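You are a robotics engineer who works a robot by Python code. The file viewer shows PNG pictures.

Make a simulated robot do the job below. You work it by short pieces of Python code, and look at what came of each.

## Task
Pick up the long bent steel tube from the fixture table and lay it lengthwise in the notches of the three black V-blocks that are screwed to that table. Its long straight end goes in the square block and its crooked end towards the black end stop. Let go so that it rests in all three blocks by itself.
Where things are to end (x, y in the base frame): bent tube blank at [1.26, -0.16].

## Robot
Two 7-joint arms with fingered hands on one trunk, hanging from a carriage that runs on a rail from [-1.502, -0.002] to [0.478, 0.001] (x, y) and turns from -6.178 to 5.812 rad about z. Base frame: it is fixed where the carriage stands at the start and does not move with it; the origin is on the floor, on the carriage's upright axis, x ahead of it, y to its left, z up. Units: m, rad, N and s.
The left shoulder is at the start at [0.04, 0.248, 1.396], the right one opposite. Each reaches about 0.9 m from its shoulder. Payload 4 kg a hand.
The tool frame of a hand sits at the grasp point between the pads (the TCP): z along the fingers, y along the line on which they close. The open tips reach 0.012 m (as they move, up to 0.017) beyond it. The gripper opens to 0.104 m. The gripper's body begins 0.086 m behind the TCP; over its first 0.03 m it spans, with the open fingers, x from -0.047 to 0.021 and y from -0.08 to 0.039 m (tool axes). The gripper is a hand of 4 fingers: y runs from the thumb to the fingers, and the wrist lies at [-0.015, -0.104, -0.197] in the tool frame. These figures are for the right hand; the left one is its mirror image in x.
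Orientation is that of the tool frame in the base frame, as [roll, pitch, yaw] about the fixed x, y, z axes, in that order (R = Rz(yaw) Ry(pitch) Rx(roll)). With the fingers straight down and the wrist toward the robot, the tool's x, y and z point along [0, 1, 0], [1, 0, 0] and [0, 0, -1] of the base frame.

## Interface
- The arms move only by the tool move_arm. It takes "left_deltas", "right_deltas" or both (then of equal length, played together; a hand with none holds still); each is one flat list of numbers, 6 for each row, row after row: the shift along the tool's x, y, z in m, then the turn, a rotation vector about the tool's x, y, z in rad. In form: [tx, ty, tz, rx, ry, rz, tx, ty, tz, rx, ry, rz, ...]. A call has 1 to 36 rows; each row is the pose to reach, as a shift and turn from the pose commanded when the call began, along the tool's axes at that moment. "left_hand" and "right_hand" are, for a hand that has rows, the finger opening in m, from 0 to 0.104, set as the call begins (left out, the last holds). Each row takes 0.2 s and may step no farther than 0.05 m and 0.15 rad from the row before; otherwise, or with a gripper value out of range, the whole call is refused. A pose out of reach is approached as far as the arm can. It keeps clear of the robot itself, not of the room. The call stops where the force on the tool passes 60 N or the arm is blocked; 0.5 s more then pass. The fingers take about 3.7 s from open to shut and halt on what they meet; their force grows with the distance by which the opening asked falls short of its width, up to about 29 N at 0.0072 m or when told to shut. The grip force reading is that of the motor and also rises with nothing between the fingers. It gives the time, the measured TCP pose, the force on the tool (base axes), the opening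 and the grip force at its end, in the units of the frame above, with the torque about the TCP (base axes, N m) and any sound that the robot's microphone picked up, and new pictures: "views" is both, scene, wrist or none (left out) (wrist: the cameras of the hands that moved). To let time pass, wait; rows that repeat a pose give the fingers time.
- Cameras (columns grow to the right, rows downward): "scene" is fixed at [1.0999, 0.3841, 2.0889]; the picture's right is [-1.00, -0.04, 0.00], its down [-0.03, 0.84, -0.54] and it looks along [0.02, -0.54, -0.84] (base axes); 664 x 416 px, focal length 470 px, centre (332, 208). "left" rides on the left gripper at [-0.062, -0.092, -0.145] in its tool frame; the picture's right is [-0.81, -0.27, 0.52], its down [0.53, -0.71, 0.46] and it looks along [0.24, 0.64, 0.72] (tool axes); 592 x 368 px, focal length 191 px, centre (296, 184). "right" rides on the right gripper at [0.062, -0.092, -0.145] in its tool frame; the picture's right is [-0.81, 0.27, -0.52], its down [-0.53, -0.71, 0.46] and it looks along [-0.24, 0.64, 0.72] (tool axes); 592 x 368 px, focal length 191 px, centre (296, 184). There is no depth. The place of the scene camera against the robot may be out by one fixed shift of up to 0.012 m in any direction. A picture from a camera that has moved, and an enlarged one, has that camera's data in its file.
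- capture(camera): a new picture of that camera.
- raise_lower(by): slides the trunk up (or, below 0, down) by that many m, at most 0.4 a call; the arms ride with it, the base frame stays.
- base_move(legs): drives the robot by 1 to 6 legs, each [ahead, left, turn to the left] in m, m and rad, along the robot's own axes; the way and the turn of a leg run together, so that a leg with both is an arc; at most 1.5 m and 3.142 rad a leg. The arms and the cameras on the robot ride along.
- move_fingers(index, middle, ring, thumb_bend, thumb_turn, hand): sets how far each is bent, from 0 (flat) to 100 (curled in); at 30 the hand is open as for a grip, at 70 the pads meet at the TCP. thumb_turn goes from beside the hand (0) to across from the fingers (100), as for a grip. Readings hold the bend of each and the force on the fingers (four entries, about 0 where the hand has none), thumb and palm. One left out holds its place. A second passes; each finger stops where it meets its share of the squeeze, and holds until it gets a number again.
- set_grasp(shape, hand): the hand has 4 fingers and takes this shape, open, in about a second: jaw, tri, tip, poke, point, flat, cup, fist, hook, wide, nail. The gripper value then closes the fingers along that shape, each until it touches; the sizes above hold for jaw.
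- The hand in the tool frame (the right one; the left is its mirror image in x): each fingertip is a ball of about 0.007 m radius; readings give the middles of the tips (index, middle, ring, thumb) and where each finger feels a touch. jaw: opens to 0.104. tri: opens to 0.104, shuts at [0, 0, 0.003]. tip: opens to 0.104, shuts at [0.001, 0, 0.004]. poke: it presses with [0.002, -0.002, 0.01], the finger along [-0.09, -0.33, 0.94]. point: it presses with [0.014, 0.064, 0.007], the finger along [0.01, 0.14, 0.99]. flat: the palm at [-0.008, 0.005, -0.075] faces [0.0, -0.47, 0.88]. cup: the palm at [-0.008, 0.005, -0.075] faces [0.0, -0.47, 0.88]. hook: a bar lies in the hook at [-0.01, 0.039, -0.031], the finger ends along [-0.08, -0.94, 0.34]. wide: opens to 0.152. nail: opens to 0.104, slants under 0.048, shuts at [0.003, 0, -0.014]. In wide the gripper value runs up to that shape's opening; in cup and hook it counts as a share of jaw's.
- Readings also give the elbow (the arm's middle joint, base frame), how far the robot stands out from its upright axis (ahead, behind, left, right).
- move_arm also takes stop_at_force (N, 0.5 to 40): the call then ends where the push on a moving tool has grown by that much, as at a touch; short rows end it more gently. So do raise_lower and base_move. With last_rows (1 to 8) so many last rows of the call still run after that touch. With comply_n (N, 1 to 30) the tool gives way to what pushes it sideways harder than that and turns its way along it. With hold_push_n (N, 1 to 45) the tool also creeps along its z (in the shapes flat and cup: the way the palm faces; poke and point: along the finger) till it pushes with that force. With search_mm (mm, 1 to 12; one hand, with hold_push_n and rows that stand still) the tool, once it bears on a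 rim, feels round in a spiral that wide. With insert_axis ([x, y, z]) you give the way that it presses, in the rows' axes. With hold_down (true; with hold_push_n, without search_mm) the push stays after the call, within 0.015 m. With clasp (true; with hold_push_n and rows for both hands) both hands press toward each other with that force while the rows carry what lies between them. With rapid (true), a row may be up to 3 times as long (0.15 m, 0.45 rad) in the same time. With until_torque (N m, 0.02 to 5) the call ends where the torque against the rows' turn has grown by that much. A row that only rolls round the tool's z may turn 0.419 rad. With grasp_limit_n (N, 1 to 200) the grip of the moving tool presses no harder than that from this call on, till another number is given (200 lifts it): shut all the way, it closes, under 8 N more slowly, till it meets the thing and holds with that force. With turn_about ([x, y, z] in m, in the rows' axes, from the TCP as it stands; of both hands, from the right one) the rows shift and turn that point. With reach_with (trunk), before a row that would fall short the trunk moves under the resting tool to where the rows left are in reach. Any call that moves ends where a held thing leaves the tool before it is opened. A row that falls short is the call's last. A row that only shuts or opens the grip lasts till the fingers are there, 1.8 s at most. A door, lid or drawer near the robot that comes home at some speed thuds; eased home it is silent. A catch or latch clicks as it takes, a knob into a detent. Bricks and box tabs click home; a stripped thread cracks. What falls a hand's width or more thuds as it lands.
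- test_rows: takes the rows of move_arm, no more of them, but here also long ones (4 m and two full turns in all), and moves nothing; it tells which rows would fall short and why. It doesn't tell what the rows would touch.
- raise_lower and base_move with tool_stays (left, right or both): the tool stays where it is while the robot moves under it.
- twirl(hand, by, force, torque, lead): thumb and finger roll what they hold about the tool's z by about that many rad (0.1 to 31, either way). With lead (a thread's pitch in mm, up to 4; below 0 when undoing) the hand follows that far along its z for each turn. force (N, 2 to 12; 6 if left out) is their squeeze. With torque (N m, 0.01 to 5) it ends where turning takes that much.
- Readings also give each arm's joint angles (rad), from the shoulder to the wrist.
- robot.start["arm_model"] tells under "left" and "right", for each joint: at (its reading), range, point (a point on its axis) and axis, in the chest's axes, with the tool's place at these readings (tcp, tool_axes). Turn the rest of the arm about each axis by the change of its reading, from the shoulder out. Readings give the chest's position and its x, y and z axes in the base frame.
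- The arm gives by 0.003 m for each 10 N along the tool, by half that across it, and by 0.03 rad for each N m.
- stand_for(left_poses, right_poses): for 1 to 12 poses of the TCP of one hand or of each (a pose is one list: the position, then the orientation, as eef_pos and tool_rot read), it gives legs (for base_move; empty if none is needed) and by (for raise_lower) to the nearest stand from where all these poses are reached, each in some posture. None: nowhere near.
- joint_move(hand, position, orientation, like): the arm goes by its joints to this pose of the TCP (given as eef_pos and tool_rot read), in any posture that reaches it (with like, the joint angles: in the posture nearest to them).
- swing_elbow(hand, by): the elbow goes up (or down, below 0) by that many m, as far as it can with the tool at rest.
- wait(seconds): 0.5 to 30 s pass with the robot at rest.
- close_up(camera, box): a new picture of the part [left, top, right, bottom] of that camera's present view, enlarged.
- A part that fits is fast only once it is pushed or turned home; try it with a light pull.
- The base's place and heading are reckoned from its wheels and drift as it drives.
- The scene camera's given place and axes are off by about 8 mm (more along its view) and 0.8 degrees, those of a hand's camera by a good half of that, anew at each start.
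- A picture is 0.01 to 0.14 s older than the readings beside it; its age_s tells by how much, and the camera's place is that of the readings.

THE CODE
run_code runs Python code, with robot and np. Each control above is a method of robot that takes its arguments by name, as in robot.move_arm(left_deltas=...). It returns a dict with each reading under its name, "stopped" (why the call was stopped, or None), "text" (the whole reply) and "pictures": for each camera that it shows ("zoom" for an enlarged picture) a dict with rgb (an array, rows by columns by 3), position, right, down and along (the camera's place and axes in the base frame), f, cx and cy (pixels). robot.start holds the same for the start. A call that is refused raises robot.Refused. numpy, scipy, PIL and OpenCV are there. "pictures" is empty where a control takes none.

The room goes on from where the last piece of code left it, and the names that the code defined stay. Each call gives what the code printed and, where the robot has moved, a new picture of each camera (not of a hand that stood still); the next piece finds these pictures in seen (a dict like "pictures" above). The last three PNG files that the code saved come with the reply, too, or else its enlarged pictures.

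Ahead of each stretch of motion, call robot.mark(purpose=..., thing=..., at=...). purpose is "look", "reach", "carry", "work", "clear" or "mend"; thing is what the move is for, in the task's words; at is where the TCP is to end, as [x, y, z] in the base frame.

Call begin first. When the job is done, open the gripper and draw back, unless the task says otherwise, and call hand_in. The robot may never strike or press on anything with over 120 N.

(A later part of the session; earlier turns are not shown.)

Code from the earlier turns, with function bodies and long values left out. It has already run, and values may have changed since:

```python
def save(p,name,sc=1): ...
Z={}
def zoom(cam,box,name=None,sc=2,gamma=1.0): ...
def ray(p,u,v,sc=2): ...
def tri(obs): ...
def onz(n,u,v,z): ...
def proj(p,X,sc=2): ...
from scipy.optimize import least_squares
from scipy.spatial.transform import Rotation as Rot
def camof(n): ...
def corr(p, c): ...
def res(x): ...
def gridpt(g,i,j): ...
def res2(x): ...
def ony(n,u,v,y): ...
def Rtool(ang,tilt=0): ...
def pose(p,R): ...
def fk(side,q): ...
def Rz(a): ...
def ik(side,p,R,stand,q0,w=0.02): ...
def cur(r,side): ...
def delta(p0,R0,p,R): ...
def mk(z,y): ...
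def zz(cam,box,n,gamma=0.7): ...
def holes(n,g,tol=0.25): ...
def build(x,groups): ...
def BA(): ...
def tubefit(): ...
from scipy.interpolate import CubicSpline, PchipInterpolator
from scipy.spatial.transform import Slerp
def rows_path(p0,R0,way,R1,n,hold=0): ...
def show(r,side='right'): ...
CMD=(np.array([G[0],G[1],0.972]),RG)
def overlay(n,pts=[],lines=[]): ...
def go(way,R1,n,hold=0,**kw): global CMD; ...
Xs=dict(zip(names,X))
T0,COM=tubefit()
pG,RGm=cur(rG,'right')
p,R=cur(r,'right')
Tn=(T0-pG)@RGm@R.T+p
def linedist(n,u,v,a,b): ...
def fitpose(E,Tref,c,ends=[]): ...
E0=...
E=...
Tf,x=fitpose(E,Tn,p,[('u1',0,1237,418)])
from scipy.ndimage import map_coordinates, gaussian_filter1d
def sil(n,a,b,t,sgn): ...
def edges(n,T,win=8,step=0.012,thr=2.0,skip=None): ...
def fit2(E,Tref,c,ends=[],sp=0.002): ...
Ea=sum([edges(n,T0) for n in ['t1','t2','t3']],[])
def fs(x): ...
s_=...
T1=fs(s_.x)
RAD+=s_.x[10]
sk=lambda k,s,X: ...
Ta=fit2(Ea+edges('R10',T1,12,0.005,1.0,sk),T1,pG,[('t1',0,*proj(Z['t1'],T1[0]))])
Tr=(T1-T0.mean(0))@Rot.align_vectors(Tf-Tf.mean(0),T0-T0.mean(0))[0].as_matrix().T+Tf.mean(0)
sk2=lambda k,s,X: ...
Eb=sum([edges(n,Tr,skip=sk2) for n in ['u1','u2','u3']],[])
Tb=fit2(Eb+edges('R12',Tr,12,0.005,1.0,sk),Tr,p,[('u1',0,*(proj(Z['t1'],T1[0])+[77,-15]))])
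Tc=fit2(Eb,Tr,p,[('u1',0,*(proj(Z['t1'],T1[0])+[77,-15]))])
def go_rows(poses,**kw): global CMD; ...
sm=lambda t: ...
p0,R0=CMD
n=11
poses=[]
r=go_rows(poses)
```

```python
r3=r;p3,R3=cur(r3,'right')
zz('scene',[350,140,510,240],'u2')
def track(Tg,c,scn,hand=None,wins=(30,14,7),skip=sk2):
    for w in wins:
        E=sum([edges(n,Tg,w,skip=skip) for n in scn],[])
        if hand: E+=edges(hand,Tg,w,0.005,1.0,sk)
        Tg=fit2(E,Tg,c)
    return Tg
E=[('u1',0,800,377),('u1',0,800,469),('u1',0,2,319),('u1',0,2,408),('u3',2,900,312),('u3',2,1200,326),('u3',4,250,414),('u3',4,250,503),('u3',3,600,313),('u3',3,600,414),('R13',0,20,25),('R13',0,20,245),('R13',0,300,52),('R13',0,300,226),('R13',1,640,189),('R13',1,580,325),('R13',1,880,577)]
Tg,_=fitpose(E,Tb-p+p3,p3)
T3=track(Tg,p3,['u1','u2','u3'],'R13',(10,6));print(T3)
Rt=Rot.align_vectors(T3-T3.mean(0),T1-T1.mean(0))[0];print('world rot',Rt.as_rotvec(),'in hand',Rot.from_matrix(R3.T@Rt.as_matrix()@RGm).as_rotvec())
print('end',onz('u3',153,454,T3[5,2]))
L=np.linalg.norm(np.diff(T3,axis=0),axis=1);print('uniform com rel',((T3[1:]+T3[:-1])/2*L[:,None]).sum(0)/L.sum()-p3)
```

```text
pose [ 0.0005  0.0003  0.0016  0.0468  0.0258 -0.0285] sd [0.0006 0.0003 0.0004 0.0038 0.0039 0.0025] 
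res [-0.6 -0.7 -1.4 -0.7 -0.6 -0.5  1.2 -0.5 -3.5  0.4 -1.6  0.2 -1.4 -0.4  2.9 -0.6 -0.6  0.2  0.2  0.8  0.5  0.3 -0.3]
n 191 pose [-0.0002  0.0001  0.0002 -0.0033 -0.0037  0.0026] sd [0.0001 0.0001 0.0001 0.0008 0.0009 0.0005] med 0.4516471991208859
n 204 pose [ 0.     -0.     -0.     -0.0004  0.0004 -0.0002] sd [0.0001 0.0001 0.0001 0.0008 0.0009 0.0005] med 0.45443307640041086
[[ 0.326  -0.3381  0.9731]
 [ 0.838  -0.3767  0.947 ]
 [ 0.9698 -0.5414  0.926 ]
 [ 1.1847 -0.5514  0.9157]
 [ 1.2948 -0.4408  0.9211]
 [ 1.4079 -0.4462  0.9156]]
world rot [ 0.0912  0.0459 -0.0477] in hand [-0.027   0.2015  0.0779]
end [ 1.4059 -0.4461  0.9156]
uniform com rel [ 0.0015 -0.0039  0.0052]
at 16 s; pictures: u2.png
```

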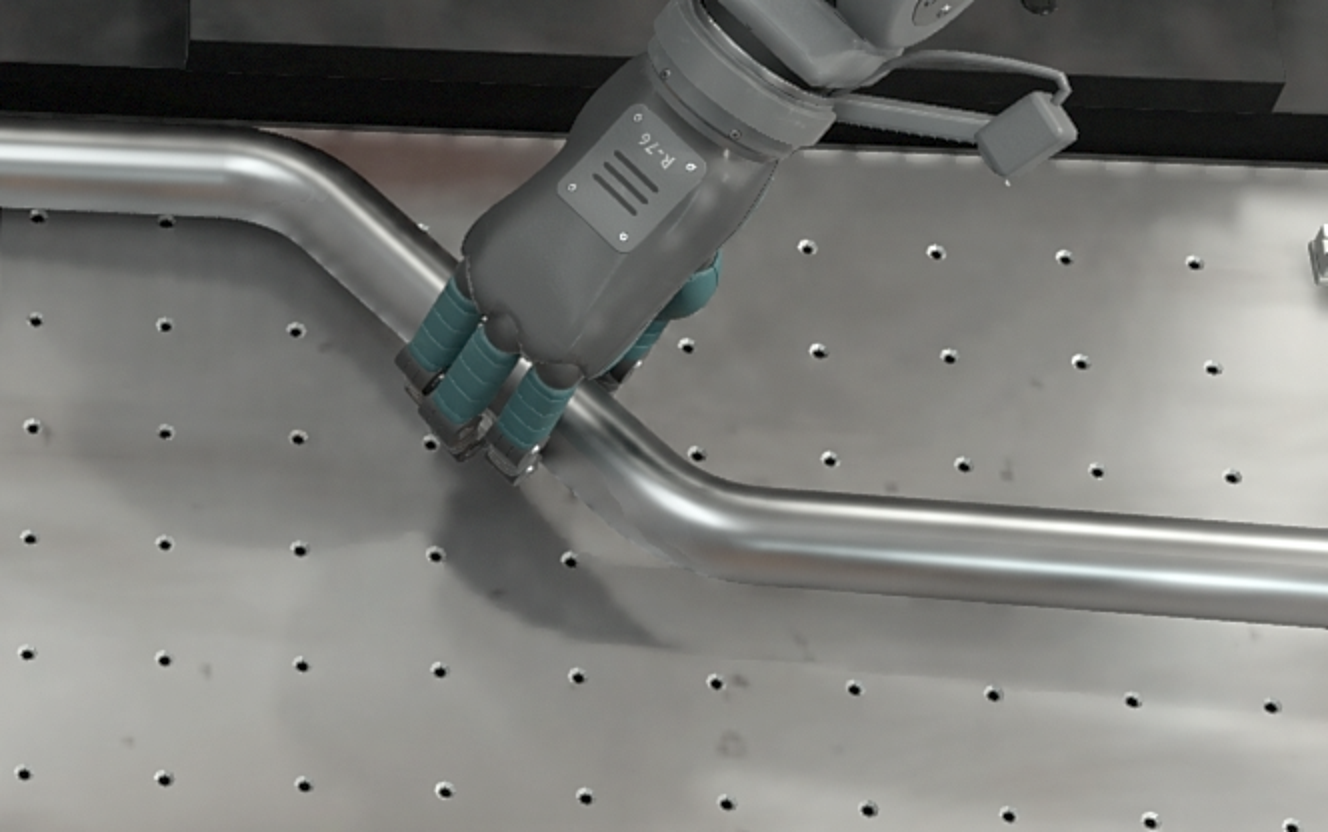

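```python
for k in ['b1_nv','b1_fv','b2_nv','b3_nv','b1_nre','b1_nle','b1_fre','b1_fle','b2_nr','b2_nl','b2_fr','b2_fl','b3_nr','b3_nl']:print(k,Xs[k])
print('stop V',tri([('stop2',825,368),('Lstop',511,426)])[0],'white',tri([('stop2',405,143),('Lstop',452,200)])[0])
T1[5,0]=1.4978
N1=(Xs['b1_nre']+Xs['b1_nle']+Xs['b1_fre']+Xs['b1_fle'])/4;N2=(Xs['b2_nr']+Xs['b2_nl']+Xs['b2_fr']+Xs['b2_fl'])/4;N3=(Xs['b3_nr']+Xs['b3_nl'])/2+[0.011,0,0]
cG=T1[1]+(T1[2]-T1[1])*((pG-T1[1])@(T1[2]-T1[1]))/np.sum((T1[2]-T1[1])**2)   # tube's own origin: the axis at the right grip
TL=T1-cG
def yat(a,b,x): return a[1]+(b[1]-a[1])*(x-a[0])/(b[0]-a[0])
def ft_(x):
    T=TL@Rz(x[2]).T+[x[0],x[1],0]
    return [yat(T[0],T[1],N1[0])-N1[1],yat(T[0],T[1],N2[0])-N2[1],yat(T[2],T[3],N3[0])-N3[1],T[5,0]-1.794]
s_=least_squares(ft_,[1.26,-0.14,0]);print(s_.x,s_.fun)
cT=np.r_[s_.x[:2],1.104];yawT=s_.x[2];TT=TL@Rz(yawT).T+cT;print(TT)
def tpose(T):
    Rm=Rot.align_vectors(T-T.mean(0),TL-TL.mean(0))[0].as_matrix();return T.mean(0)-Rm@TL.mean(0),Rm
c3,Rt3=tpose(T3);print(c3)
eAB=(TL[1]-TL[0])/np.linalg.norm(TL[1]-TL[0]);aL=np.arctan2(eAB[1],eAB[0])-np.pi/2
pl0,Rl0=cur(r3,'left')
way=[c3+[0,0.01,0.04],c3+[0,0.07,0.14],c3+[0.01,0.16,0.215],c3+[0.13,0.245,0.23],np.r_[cT[0]-0.12,cT[1],1.17],np.r_[cT[:2],1.15],cT]
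def plan(sL,tilt):
    gl=TL[0]+eAB*sL;Rl=Rtool(aL,-tilt)
    pg,Rg=c3+Rt3@gl,Rt3@Rl
    sl=Slerp([0,1],Rot.from_matrix([Rl0,Rg]))
    Lp=[(np.array([0.74,0.08,1.18]),sl(0.4).as_matrix()),(np.array([0.58,-0.05,1.10]),sl(0.8).as_matrix()),(pg-0.08*Rg[:,2],Rg),(pg,Rg)]
    Rp=[CMD]*4
    for w in way:
        Lp.append((w+Rz(yawT)@gl,Rz(yawT)@Rl));Rp.append((w+CMD[0]-c3,Rz(0.045)@CMD[1]))
    return Lp,Rp
for sL,tilt in [(0.15,0.8),(0.22,0.8),(0.15,1.0)]:
    Lp,Rp=plan(sL,tilt);print('==',sL,tilt,Lp[3][0],Lp[3][1][:,2])
    print(robot.test_rows(left_deltas=sum([delta(pl0,Rl0,*a) for a in Lp],[]),right_deltas=sum([delta(*CMD,*a) for a in Rp],[]))['text'])
    for zc_ in [1.396,1.48]:
        q=np.array(r3['left_joint angles'])
        for a in Lp:
            q,e,er,pts=ik('left',*a,(0.467,0.448,zc_),q);print(' ',zc_,np.round(q,2),round(e,3),round(er,2),'elb',np.round(pts[3],2),'wr',np.round(pts[5],2))
```

```text
wr [ 0.49 -0.14  1.04]
  1.396 [ 0.27  0.05 -1.9   1.98  0.45 -0.4  -0.2 ] 0.0 0.0 elb [0.47 0.26 1.08] wr [ 0.49 -0.08  1.14]
  1.396 [ 0.39  0.25 -1.81  2.37  0.5  -0.57 -0.14] 0.0 0.0 elb [0.48 0.34 1.1 ] wr [0.5  0.01 1.22]
  1.396 [ 0.67  0.43 -1.54  2.35  1.32 -0.49 -0.58] 0.0 0.0 elb [0.52 0.42 1.16] wr [0.62 0.09 1.23]
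  1.396 [ 0.66  0.34 -1.22  2.02  1.83 -0.78 -1.  ] 0.0 0.0 elb [0.54 0.4  1.15] wr [0.76 0.14 1.23]
  1.396 [ 0.74  0.1  -1.12  1.54  1.98 -0.96 -1.23] 0.0 0.0 elb [0.6  0.35 1.16] wr [0.88 0.14 1.21]
  1.396 [ 0.68  0.09 -1.13  1.45  1.99 -0.98 -1.35] 0.0 0.0 elb [0.59 0.34 1.15] wr [0.88 0.14 1.17]
  1.48 [ 0.57  0.73 -1.31  2.51  0.26 -1.07  0.9 ] 0.0 0.0 elb [0.45 0.48 1.26] wr [0.62 0.18 1.34]
  1.48 [ 0.72  0.7  -1.94  2.31  0.12 -0.22  0.54] 0.0 0.0 elb [0.47 0.48 1.27] wr [0.55 0.15 1.2 ]
  1.48 [ 0.49 -0.09 -2.14  1.6   0.06 -0.06  0.46] 0.0 0.0 elb [0.54 0.25 1.19] wr [ 0.52 -0.09  1.11]
  1.48 [ 0.32 -0.25 -2.16  1.21  0.03  0.11  0.43] 0.0 0.0 elb [0.51 0.18 1.18] wr [ 0.51 -0.14  1.05]
  1.48 [ 0.21 -0.18 -2.07  1.21 -0.03  0.17  0.31] 0.0 0.0 elb [0.48 0.19 1.17] wr [ 0.49 -0.14  1.04]
  1.48 [ 0.4   0.01 -2.06  1.76  0.01 -0.12  0.34] 0.0 0.0 elb [0.51 0.27 1.18] wr [ 0.49 -0.08  1.14]
  1.48 [ 0.62  0.23 -2.05  2.18  0.08 -0.24  0.37] 0.0 0.0 elb [0.53 0.36 1.21] wr [0.5  0.01 1.22]
  1.48 [ 1.07  0.35 -2.03  2.18  0.24  0.06  0.57] 0.0 0.0 elb [0.6  0.43 1.32] wr [0.62 0.09 1.23]
  1.48 [ 1.32  0.29 -2.03  1.86  0.28  0.43  0.78] 0.0 0.0 elb [0.64 0.43 1.39] wr [0.76 0.14 1.23]
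  1.48 [ 1.33  0.06 -2.04  1.37  0.27  0.72  0.92] 0.0 0.0 elb [0.68 0.37 1.39] wr [0.88 0.14 1.21]
  1.48 [ 1.24  0.02 -2.06  1.24  0.25  0.78  0.88] 0.0 0.0 elb [0.68 0.35 1.36] wr [0.88 0.14 1.17]
== 0.22 0.8 [ 0.5454 -0.3547  0.9619] [-0.0873 -0.6481 -0.7565]
left hand would fall short: row 1, 2, 3, 4, 5, 6, 7, 8 (row 1: joint 4 at its end (1 is at the shoulder); short by 0.048 m and 0.227 rad; another posture of the arm reaches the last pose; with reach_with the robot looks for a place from which the rows are in reach)
right hand would fall short: row 7 (row 7: joint 4 at its end (1 is at the shoulder); short by 0.036 m and 0.0 rad; another posture of the arm reaches the last pose; with reach_with the robot looks for a place from which the rows are in reach)
left fingertips at the last pose, as now bent (base frame): [[0.921, -0.121, 1.145], [0.938, -0.123, 1.145], [0.955, -0.122, 1.148], [0.93, -0.04, 1.062]]
right fingertips at the last pose, as now bent (base frame): [[1.278, -0.125, 1.096], [1.291, -0.137, 1.097], [1.302, -0.147, 1.102], [1.254, -0.155, 1.097]]
  1.396 [ 0.53  0.48 -0.99  2.51  0.52 -1.39  0.7 ] 0.025 0.04 elb [0.49 0.43 1.15] wr [0.65 0.18 1.34]
  1.396 [ 0.5   0.75 -1.61  2.51  0.61 -0.49  0.04] 0.004 0.01 elb [0.42 0.47 1.17] wr [0.55 0.15 1.2 ]
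  1.396 [ 0.64 -0.13 -1.98  1.73  0.79 -0.2  -0.11] 0.0 0.0 elb [0.59 0.25 1.13] wr [ 0.59 -0.1   1.1 ]
  1.396 [ 0.59 -0.33 -2.14  1.4   0.82 -0.   -0.08] 0.0 0.0 elb [0.59 0.19 1.14] wr [ 0.58 -0.15  1.04]
  1.396 [ 0.48 -0.26 -2.07  1.44  0.73  0.02 -0.18] 0.0 0.0 elb [0.56 0.2  1.12] wr [ 0.56 -0.15  1.04]
  1.396 [ 0.5  -0.04 -1.88  1.89  0.62 -0.3  -0.12] 0.0 0.0 elb [0.55 0.27 1.11] wr [ 0.56 -0.09  1.14]
  1.396 [ 0.65  0.17 -1.77  2.26  0.7  -0.43 -0.05] 0.0 0.0 elb [0.56 0.35 1.13] wr [0.57 0.   1.22]
  1.396 [ 0.64  0.33 -1.38  2.17  1.56 -0.62 -0.78] 0.0 0.0 elb [0.54 0.39 1.15] wr [0.69 0.09 1.23]
  1.396 [ 0.69  0.2  -1.13  1.77  1.89 -0.9  -1.09] 0.0 0.0 elb [0.58 0.37 1.16] wr [0.83 0.14 1.23]
  1.396 [ 0.82 -0.08 -1.04  1.19  2.01 -1.09 -1.35] 0.0 0.0 elb [0.64 0.3  1.19] wr [0.95 0.14 1.21]
  1.396 [ 0.78 -0.1  -1.05  1.09  2.02 -1.11 -1.47] 0.0 0.0 elb [0.63 0.29 1.18] wr [0.95 0.14 1.17]
  1.48 [ 0.57  0.73 -1.31  2.51  0.26 -1.07  0.9 ] 0.0 0.0 elb [0.45 0.48 1.26] wr [0.62 0.18 1.34]
  1.48 [ 0.72  0.7  -1.94  2.31  0.12 -0.22  0.54] 0.0 0.0 elb [0.47 0.48 1.27] wr [0.55 0.15 1.2 ]
  1.48 [ 0.63 -0.19 -2.13  1.48  0.11  0.05  0.58] 0.0 0.0 elb [0.59 0.24 1.22] wr [ 0.59 -0.1   1.1 ]
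  1.48 [ 0.44 -0.36 -2.19  1.06  0.09  0.23  0.54] 0.0 0.0 elb [0.55 0.16 1.21] wr [ 0.58 -0.15  1.04]
  1.48 [ 0.35 -0.29 -2.09  1.11  0.04  0.25  0.41] 0.0 0.0 elb [0.53 0.17 1.19] wr [ 0.56 -0.15  1.04]
  1.48 [ 0.57 -0.08 -2.04  1.67  0.09 -0.03  0.45] 0.0 0.0 elb [0.56 0.26 1.2 ] wr [ 0.56 -0.09  1.14]
  1.48 [ 0.8   0.15 -2.    2.08  0.16 -0.13  0.5 ] 0.0 0.0 elb [0.59 0.36 1.24] wr [0.57 0.   1.22]
  1.48 [ 1.18  0.26 -2.    2.01  0.25  0.2   0.7 ] 0.0 0.0 elb [0.63 0.42 1.35] wr [0.69 0.09 1.23]
  1.48 [ 1.35  0.17 -2.02  1.62  0.26  0.57  0.89] 0.0 0.0 elb [0.67 0.4  1.4 ] wr [0.83 0.14 1.23]
  1.48 [ 1.3  -0.12 -2.03  0.98  0.25  0.92  1.03] 0.0 0.0 elb [0.7  0.31 1.38] wr [0.95 0.14 1.21]
  1.48 [ 1.19 -0.18 -2.06  0.81  0.23  1.    0.99] 0.0 0.0 elb [0.69 0.29 1.35] wr [0.95 0.14 1.17]
== 0.15 1.0 [ 0.4757 -0.3494  0.9655] [-0.0904 -0.7858 -0.6119]
left hand would fall short: row 1, 2, 3, 4, 5, 6, 7, 8, 9 (row 1: joint 4 at its end (1 is at the shoulder); short by 0.057 m and 0.262 rad; another posture of the arm reaches the last pose; with reach_with the robot looks for a place from which the rows are in reach)
right hand would fall short: row 7 (row 7: joint 4 at its end (1 is at the shoulder); short by 0.036 m and 0.0 rad; another posture of the arm reaches the last pose; with reach_with the robot looks for a place from which the rows are in reach)
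left fingertips at the last pose, as now bent (base frame): [[0.851, -0.11, 1.153], [0.868, -0.112, 1.153], [0.886, -0.11, 1.156], [0.86, -0.047, 1.055]]
right fingertips at the last pose, as now bent (base frame): [[1.278, -0.125, 1.096], [1.291, -0.137, 1.097], [1.302, -0.147, 1.102], [1.254, -0.155, 1.097]]
  1.396 [ 0.44  0.52 -0.96  2.51  0.49 -1.26  0.7 ] 0.032 0.05 elb [0.46 0.43 1.14] wr [0.65 0.19 1.32]
  1.396 [ 0.63  0.81 -1.79  2.47  0.39 -0.17  0.29] 0.0 0.0 elb [0.43 0.49 1.19] wr [0.54 0.16 1.17]
  1.396 [ 0.48  0.02 -2.06  1.76  0.27  0.05  0.2 ] 0.0 0.0 elb [0.53 0.28 1.1 ] wr [ 0.52 -0.07  1.05]
  1.396 [ 0.35 -0.17 -2.11  1.42  0.25  0.17  0.19] 0.0 0.0 elb [0.52 0.21 1.09] wr [ 0.51 -0.13  1.  ]
  1.396 [ 0.26 -0.14 -2.06  1.41  0.2   0.24  0.09] 0.0 0.0 elb [0.49 0.21 1.09] wr [ 0.49 -0.13  1.  ]
  1.396 [ 0.38  0.05 -1.99  1.9   0.21 -0.04  0.11] 0.0 0.0 elb [0.5  0.28 1.09] wr [ 0.49 -0.07  1.1 ]
  1.396 [ 0.55  0.27 -1.95  2.29  0.27 -0.17  0.15] 0.0 0.0 elb [0.51 0.36 1.12] wr [0.5  0.02 1.17]
  1.396 [ 1.06  0.41 -1.92  2.28  0.42  0.16  0.43] 0.0 0.0 elb [0.59 0.45 1.23] wr [0.62 0.1  1.19]
  1.396 [ 1.33  0.36 -1.94  1.95  0.43  0.53  0.7 ] 0.0 0.0 elb [0.63 0.45 1.31] wr [0.76 0.15 1.19]
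  1.396 [ 1.36  0.13 -1.95  1.46  0.41  0.8   0.87] 0.0 0.0 elb [0.67 0.39 1.32] wr [0.88 0.15 1.17]
  1.396 [ 1.28  0.09 -1.99  1.36  0.39  0.85  0.82] 0.0 0.0 elb [0.67 0.38 1.29] wr [0.88 0.15 1.12]
  1.48 [ 0.53  0.79 -1.31  2.51  0.17 -0.94  0.97] 0.0 0.0 elb [0.43 0.49 1.27] wr [0.61 0.19 1.32]
  1.48 [ 0.57  0.76 -1.85  2.23 -0.12  0.03  0.7 ] 0.0 0.0 elb [0.43 0.48 1.26] wr [0.54 0.16 1.17]
  1.48 [ 0.32  0.03 -2.01  1.48 -0.26  0.28  0.58] 0.0 0.0 elb [0.49 0.26 1.17] wr [ 0.52 -0.07  1.05]
  1.48 [ 0.15 -0.18 -1.98  1.05 -0.26  0.43  0.5 ] 0.0 0.0 elb [0.46 0.18 1.17] wr [ 0.51 -0.13  1.  ]
  1.48 [ 0.07 -0.16 -1.91  1.03 -0.27  0.51  0.37] 0.0 0.0 elb [0.44 0.17 1.16] wr [ 0.49 -0.13  1.  ]
  1.48 [ 0.28  0.07 -1.98  1.65 -0.23  0.2   0.46] 0.0 0.0 elb [0.47 0.27 1.16] wr [ 0.49 -0.07  1.1 ]
  1.48 [ 0.51  0.31 -2.01  2.08 -0.18  0.06  0.52] 0.0 0.0 elb [0.49 0.37 1.2 ] wr [0.5  0.02 1.17]
  1.48 [ 0.84  0.43 -1.92  2.08 -0.07  0.31  0.72] 0.0 0.0 elb [0.55 0.44 1.27] wr [0.62 0.1  1.19]
  1.48 [ 1.02  0.36 -1.83  1.77  0.01  0.6   0.89] 0.0 0.0 elb [0.6  0.43 1.31] wr [0.76 0.15 1.19]
  1.48 [ 1.06  0.1  -1.79  1.25  0.03  0.88  0.98] 0.0 0.0 elb [0.65 0.37 1.31] wr [0.88 0.15 1.17]
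  1.48 [ 0.98  0.04 -1.81  1.09  0.02  0.96  0.92] 0.0 0.0 elb [0.64 0.34 1.29] wr [0.88 0.15 1.12]
at 16 s; pictures: scene
```

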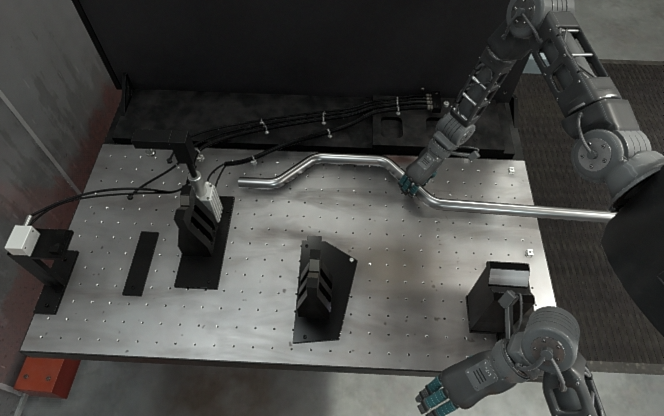

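```python
print(N1,N2,N3);print(s_.x,s_.fun);print(TT);print('stop V',tri([('stop2',825,368),('Lstop',511,426)])[0],'white',tri([('stop2',405,143),('Lstop',452,200)])[0])
sL,tilt=0.17,0.8
gl=TL[0]+eAB*sL;Rl=Rtool(aL,-tilt);gl=gl+0.006*Rl[:,2]
pg,Rg=c3+Rt3@gl,Rt3@Rl;print(pg,Rg)
W_=np.array([pl0,[0.81,0.16,1.10],[0.69,0.115,1.03],[0.565,0.0,1.01],[0.515,-0.16,1.02],pg-0.085*Rg[:,2],pg-0.05*Rg[:,2]]);F_=[0,0.38,0.7,0.93,1,1,1]
dd=np.r_[0,np.cumsum(np.linalg.norm(np.diff(W_,axis=0),axis=1)+0.35*np.diff(F_))];dd/=dd[-1]
fp=PchipInterpolator(dd,np.c_[W_,F_]);sl=Slerp([0,1],Rot.from_matrix([Rl0,Rg]))
def trap(t,a=0.2):
    v=1/(1-a)
    return v*t*t/(2*a) if t<a else 1-v*(1-t)**2/(2*a) if t>1-a else v*(t-a/2)
n=28;LP=[]
for k in range(1,n+1):
    v=fp(trap(k/n));LP.append((v[:3],sl(np.clip(v[3],0,1)).as_matrix()))
def steps(P,p0,R0):
    P=[(p0,R0)]+P
    return max(np.linalg.norm(b[0]-a[0]) for a,b in zip(P,P[1:])),max(Rot.from_matrix(a[1].T@b[1]).magnitude() for a,b in zip(P,P[1:]))
print(steps(LP,pl0,Rl0))
HP=np.array([[x,y,z] for x in(-0.024,0.047) for y in(-0.075,0,0.074) for z in(0.012,-0.06,-0.13)]+[[-0.075,-0.1,-0.145],[0.015,-0.104,-0.197]])
def boxd(P,lo,hi): return np.linalg.norm(np.maximum(0,np.maximum(np.array(lo)-P,P-np.array(hi))),axis=-1).min()
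B1=([0.67,-0.122,0.9],[0.79,-0.02,1.115]);TB=([0.535,-0.6,0.8],[1.9,0.085,0.915])
print('block',min(boxd(a+HP@b.T,*B1) for a,b in LP),'table',min(boxd(a+HP@b.T,*TB) for a,b in LP+[(pg,Rg)]))
print(robot.test_rows(left_deltas=sum([delta(pl0,Rl0,*a) for a in LP+[(pg,Rg)]],[]))['text'])
```

```text
[ 0.7181 -0.0709  1.1132] [ 1.1539 -0.0854  1.1079] [ 1.4837 -0.2473  1.1051]
[ 1.2696 -0.1411 -0.0028] [-0.0001  0.0002 -0.0001 -0.    ]
[[ 0.7088 -0.0707  1.104 ]
 [ 1.2226 -0.0874  1.104 ]
 [ 1.3622 -0.247   1.104 ]
 [ 1.5776 -0.2478  1.104 ]
 [ 1.6825 -0.132   1.104 ]
 [ 1.794  -0.1326  1.104 ]]
stop V [ 1.7452 -0.1309  1.0837] white [ 1.8115 -0.153   1.122 ]
[ 0.4951 -0.3548  0.9599] [[ 0.9959 -0.024  -0.0873]
 [-0.0751 -0.7578 -0.6481]
 [-0.0507  0.652  -0.7565]]
(np.float64(0.05204758987517893), 0.1524683222289856)
block 0.022267939729681902 table 0.0
every row is in reach
left fingertips at the last pose, as now bent (base frame): [[0.487, -0.401, 0.998], [0.504, -0.404, 0.997], [0.521, -0.403, 1.0], [0.496, -0.313, 0.922]]
at 16 s; pictures: scene
```

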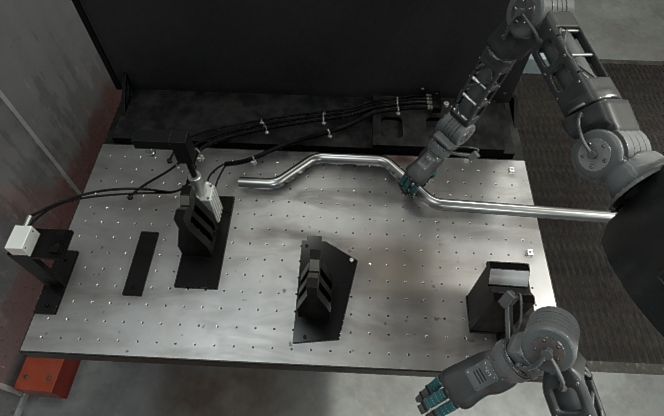

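```python
sL,tilt=0.155,0.8
gl=TL[0]+eAB*sL;Rl=Rtool(aL,-tilt);gl=gl+0.005*Rl[:,2]
pg,Rg=c3+Rt3@gl,Rt3@Rl
W_=np.array([pl0,[0.81,0.175,1.10],[0.68,0.135,1.03],[0.55,0.015,1.01],[0.505,-0.16,1.02],pg-0.085*Rg[:,2],pg-0.05*Rg[:,2]]);F_=[0,0.36,0.7,0.93,1,1,1]
dd=np.r_[0,np.cumsum(np.linalg.norm(np.diff(W_,axis=0),axis=1)+0.3*np.diff(F_))];dd/=dd[-1]
fp=PchipInterpolator(dd,np.c_[W_,F_]);sl=Slerp([0,1],Rot.from_matrix([Rl0,Rg]))
n=30;LP=[]
for k in range(1,n+1):
    v=fp(trap(k/n,0.17));LP.append((v[:3],sl(np.clip(v[3],0,1)).as_matrix()))
print(steps(LP,pl0,Rl0),'block',min(boxd(a+HP@b.T,*B1) for a,b in LP),'table',min(boxd(a+HP@b.T,*TB) for a,b in LP))
for up in [0.08,0.11]:
    wy=[c3+[0,0.01,0.04]]+[w-[0,0,up] for w in [c3+[0,0.08,0.2],c3+[0.01,0.16,0.22],c3+[0.06,0.21,0.225],c3+[0.13,0.245,0.23],np.r_[cT[0]-0.12,cT[1],1.17],np.r_[cT[:2],1.15],cT]]
    Lp=LP[1::2]+[(pg,Rg)];Rp=[CMD]*len(Lp)
    for w in wy:
        Lp.append((w+Rz(yawT)@gl,Rz(yawT)@Rl));Rp.append((w+CMD[0]-c3,Rz(0.045)@CMD[1]))
    print(up,len(Lp),robot.test_rows(left_deltas=sum([delta(pl0,Rl0,*a) for a in Lp],[]),right_deltas=sum([delta(*CMD,*a) for a in Rp],[]))['text'])
```

```text
(np.float64(0.04787042254200029), 0.14431259044029116) block 0.0386782217476745 table 0.024072835961206605
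0.08 24 every row is in reach
left fingertips at the last pose, as now bent (base frame): [[0.856, -0.123, 1.061], [0.873, -0.125, 1.061], [0.89, -0.123, 1.065], [0.865, -0.041, 0.978]]
right fingertips at the last pose, as now bent (base frame): [[1.278, -0.125, 1.016], [1.291, -0.138, 1.017], [1.302, -0.147, 1.022], [1.254, -0.155, 1.017]]
0.11 24 every row is in reach
left fingertips at the last pose, as now bent (base frame): [[0.856, -0.123, 1.031], [0.873, -0.125, 1.031], [0.89, -0.123, 1.035], [0.865, -0.041, 0.948]]
right fingertips at the last pose, as now bent (base frame): [[1.278, -0.125, 0.986], [1.291, -0.138, 0.987], [1.302, -0.147, 0.992], [1.254, -0.155, 0.987]]
at 16 s; pictures: scene
```

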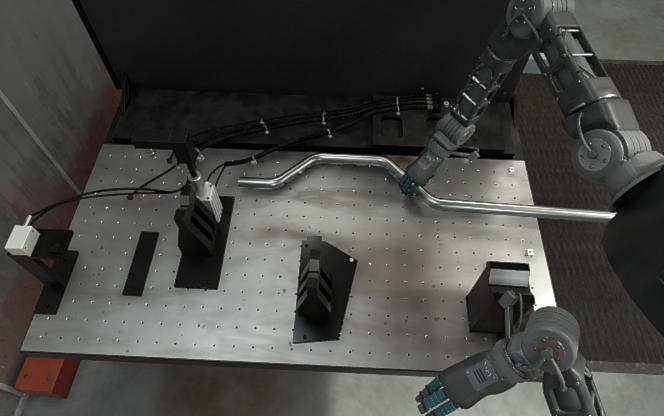

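```python
def show2(r):
    print('stopped',r['stopped'])
    for l in r['text'].split('\n'):
        if not any(w in l for w in ['chest axes','stands','_shape','_bend','joints allow']): print(l)
robot.mark(purpose='reach',thing='long bent steel tube',at=[float(a) for a in pg])
r=robot.move_arm(left_deltas=sum([delta(pl0,Rl0,*a) for a in LP],[]),left_hand=0.075);show2(r)
CML=LP[-1];r4=r
zz('scene',[350,140,510,240],'u2');zz('right',[120,130,420,330],'R13')
zz('scene',[490,160,664,270],'u1',0.8);zz('scene',[220,125,390,230],'u3',0.8);zz('left',[200,80,592,368],'L6')
p4,R4=cur(r,'right');T4=track(T3-p3+p4,p4,['u1','u2','u3'],'R13',(20,10,6),skip=lambda k,s,X: sk2(k,s,X) or (k==0 and s<0.22));print(T4)
pl,Rlm=cur(r,'left');print('left err',pl-CML[0],Rot.from_matrix(CML[1].T@Rlm).as_rotvec())
overlay('L6',pl+np.array(r['left_fingertips'])@Rlm.T,[T4[:2]]);overlay('u1',pl+np.array(r['left_fingertips'])@Rlm.T,[T4]);overlay('u3',[],[T4])
```

```text
stopped None
time_s: 22.1
left_eef_pos: [0.4832, -0.3201, 0.9993]
left_tool_rot: [2.426, 0.051, -0.075]
left_force: [-0.1, 0.0, -0.6]
left_wrist_torque: [-0.01, -0.01, 0.02]
left_gripper_width: 0.0751
left_grip_force: 0.1
left_finger forces: [0.0, 0.0, 0.0, 0.0, 0.0, 0.1]
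left_fingertips: [[-0.0057, 0.0439, 0.0038], [0.0111, 0.0434, 0.0044], [0.0268, 0.0452, -0.0001], [0.0002, -0.0449, 0.0031]]
left_joint angles: [0.07, 0.009, -1.74, 1.702, 0.906, -0.478, -0.805]
left_elbow: [0.4227, 0.2232, 1.0733]
right_eef_pos: [0.8819, -0.4311, 0.9346]
right_tool_rot: [3.139, 0.101, 2.315]
right_force: [0.9, 0.0, -12.8]
right_wrist_torque: [0.09, 0.09, -0.03]
right_gripper_width: 0.02
right_grip_force: 29.1
right_finger forces: [14.4, 10.5, 5.5, 0.1, 30.4, 0.0]
right_fingertips: [[0.0061, 0.017, 0.0041], [-0.01, 0.0182, 0.004], [-0.0277, 0.0182, 0.0017], [0.0012, -0.0211, 0.0027]]
right_touch: [[0.0069, 0.0143, 0.0026], [-0.0092, 0.0132, 0.0035], [-0.0283, 0.0142, 0.0009], [0.0001, -0.0175, 0.0003]]
right_joint angles: [0.407, 1.936, -1.735, 1.923, 1.241, 0.41, -0.045]
right_elbow: [0.71, -0.5041, 1.4711]
trunk travel left (down, up): [-0.518, 0.245]
robot x, y, heading: [0.4687, 0.0021, 0.448]
chest position: [0.466, 0.0009, 1.3954]
n 184 pose [-0.0001 -0.0006  0.0001  0.002   0.0007  0.0094] sd [0.0001 0.0001 0.0001 0.0008 0.0009 0.0005] med 0.541109417731521
n 173 pose [ 0.     -0.     -0.     -0.0002  0.0004 -0.0003] sd [0.0001 0.0001 0.0001 0.0008 0.0009 0.0005] med 0.44159441540398203
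n 163 pose [-0.      0.      0.      0.0001 -0.0001  0.    ] sd [0.0001 0.0001 0.0001 0.0009 0.0009 0.0005] med 0.4632181444180934
[[ 0.3253 -0.3441  0.9741]
 [ 0.8375 -0.378   0.9474]
 [ 0.9708 -0.5414  0.9259]
 [ 1.1859 -0.5494  0.9153]
 [ 1.295  -0.4378  0.9208]
 [ 1.408  -0.4421  0.9153]]
left err [-0.0014  0.0005  0.    ] [-0.0043 -0.0001 -0.0004]
at 22 s; pictures: scene, left, L6.png, u1.png, u3.png
```

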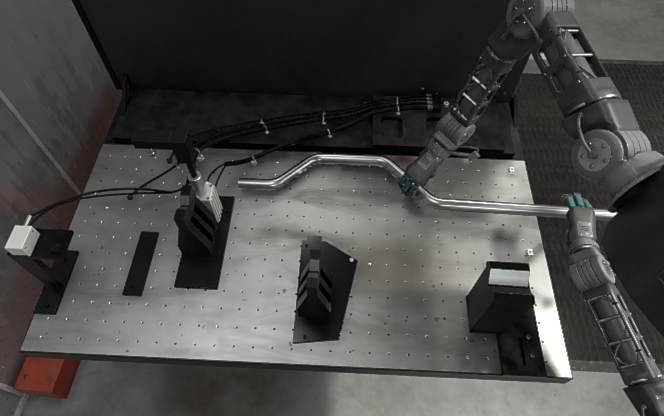

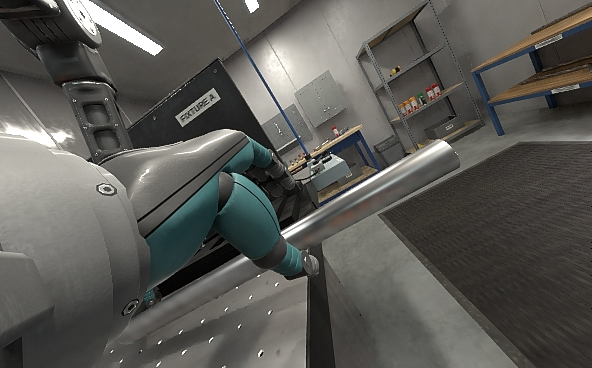

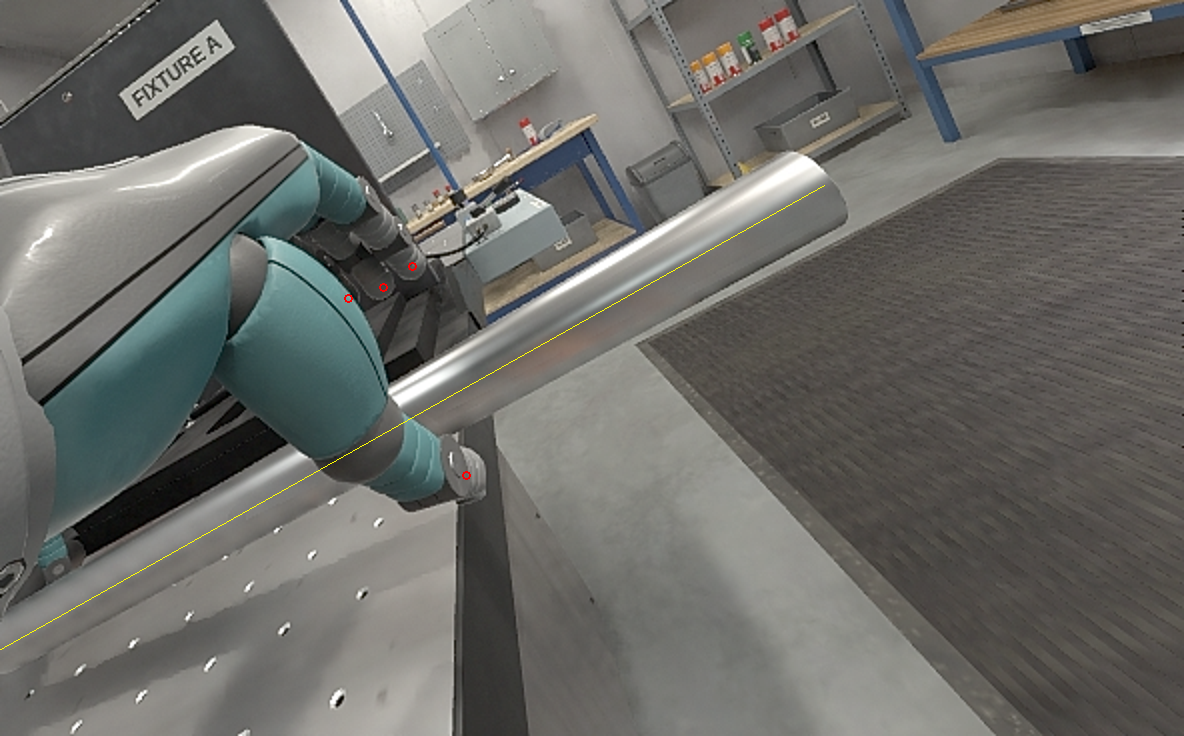

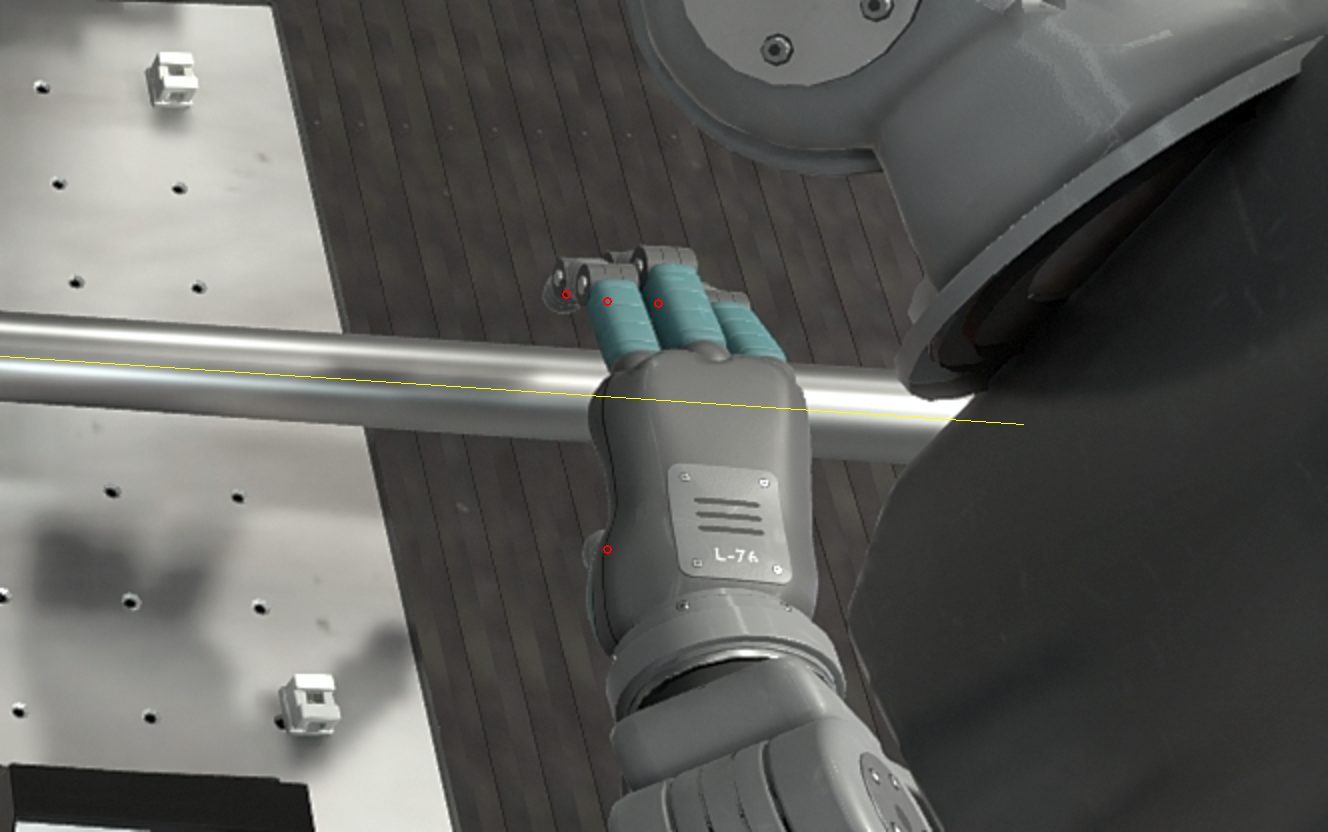

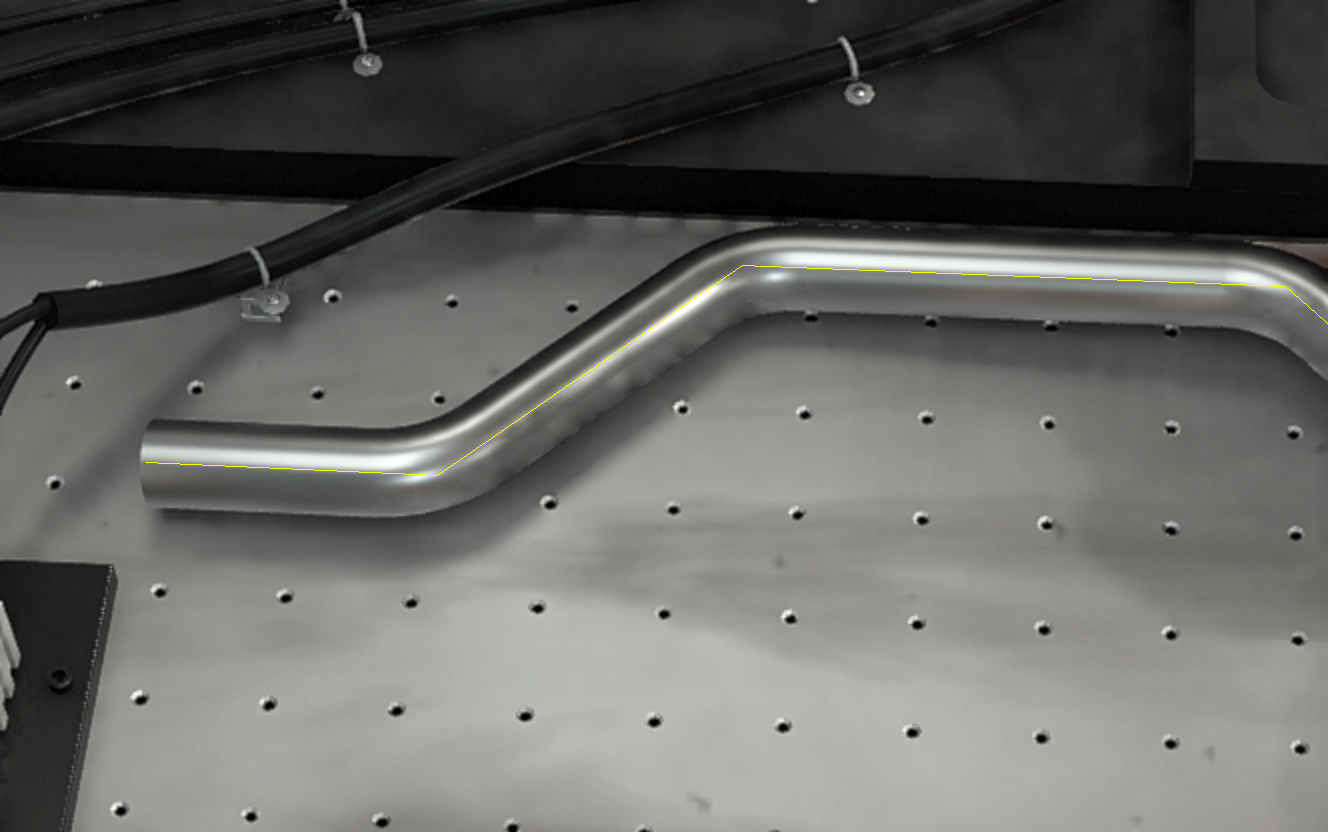

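```python
c4,Rt4=tpose(T4)
gl=TL[0]+eAB*sL+0.002*Rl[:,2];pg,Rg=c4+Rt4@gl,Rt4@Rl
robot.mark(purpose='reach',thing='long bent steel tube',at=[float(a) for a in pg])
rows=rows_path(*CML,[pg-0.025*Rg[:,2],pg],Rg,4,hold=7)
r=robot.move_arm(left_deltas=rows,left_hand=0.0);show2(r);CML=(pg,Rg);r5=r
zz('scene',[350,140,510,240],'u2');zz('right',[120,130,420,330],'R13')
zz('scene',[490,160,664,270],'u1',0.8);zz('scene',[220,125,390,230],'u3',0.8);zz('left',[200,80,592,368],'L6')
sk3=lambda k,s,X: sk2(k,s,X) or (k==0 and 0.08<s<0.22)
p5,R5=cur(r,'right');T5=track(T4,p5,['u1','u2','u3'],'R13',(14,6),skip=sk3);print(T5)
pl,Rlm=cur(r,'left');overlay('L6',pl+np.array(r['left_fingertips'])@Rlm.T,[T5[:2]])
```

```text
stopped None
time_s: 25.4
left_eef_pos: [0.48, -0.3575, 0.9663]
left_tool_rot: [2.432, 0.053, -0.069]
left_force: [0.6, -0.5, -0.2]
left_mean force: [-0.04, -0.21, 0.15]
left_wrist_torque: [-0.01, -0.04, -0.04]
left_gripper_width: 0.0223
left_grip_force: 28.8
left_finger forces: [15.9, 7.4, 5.2, 0.0, 27.9, 0.0]
left_fingertips: [[-0.0067, 0.0177, 0.0045], [0.0108, 0.0187, 0.0028], [0.0266, 0.0205, 0.0001], [0.0004, -0.0237, 0.0027]]
left_touch: [[-0.0056, 0.0152, 0.0034], [0.0109, 0.015, 0.0021], [0.0269, 0.0151, 0.0002], [0.0001, -0.018, 0.0018]]
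left_joint angles: [-0.038, -0.082, -1.703, 1.492, 1.009, -0.45, -1.026]
left_elbow: [0.4007, 0.1825, 1.0765]
right_eef_pos: [0.8818, -0.4313, 0.9349]
right_tool_rot: [-3.142, 0.101, 2.315]
right_force: [0.5, 0.7, -13.4]
right_mean force: [-0.18, 0.34, -13.5]
right_wrist_torque: [0.08, 0.08, -0.09]
right_gripper_width: 0.0194
right_grip_force: 29.5
right_finger forces: [14.5, 9.5, 5.3, 0.0, 28.2, 0.1]
right_fingertips: [[0.0061, 0.017, 0.0041], [-0.0124, 0.0177, 0.0041], [-0.0264, 0.0177, 0.0014], [0.0005, -0.021, 0.0034]]
right_touch: [[0.0064, 0.0133, 0.0017], [-0.0119, 0.014, 0.0031], [-0.0264, 0.0142, 0.0008], [-0.0008, -0.0178, 0.0015]]
right_joint angles: [0.407, 1.936, -1.737, 1.923, 1.243, 0.408, -0.047]
right_elbow: [0.7103, -0.5065, 1.4749]
trunk travel left (down, up): [-0.518, 0.245]
robot x, y, heading: [0.4687, 0.0022, 0.448]
chest position: [0.4661, 0.0008, 1.396]
n 187 pose [-0.     -0.0009  0.0003  0.0014  0.0005 -0.0054] sd [0.0001 0.0001 0.0001 0.0008 0.001  0.0006] med 0.56095569365271
n 184 pose [-0.     -0.      0.     -0.0009  0.0001  0.    ] sd [0.0001 0.0001 0.0001 0.0009 0.001  0.0006] med 0.4677180748812858
[[ 0.3257 -0.3421  0.9747]
 [ 0.8378 -0.3786  0.9478]
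 [ 0.9702 -0.5428  0.9262]
 [ 1.1852 -0.5519  0.9154]
 [ 1.2949 -0.4409  0.9209]
 [ 1.4079 -0.4458  0.9153]]
at 25 s; pictures: scene, left, u1.png, u3.png, L6.png
```

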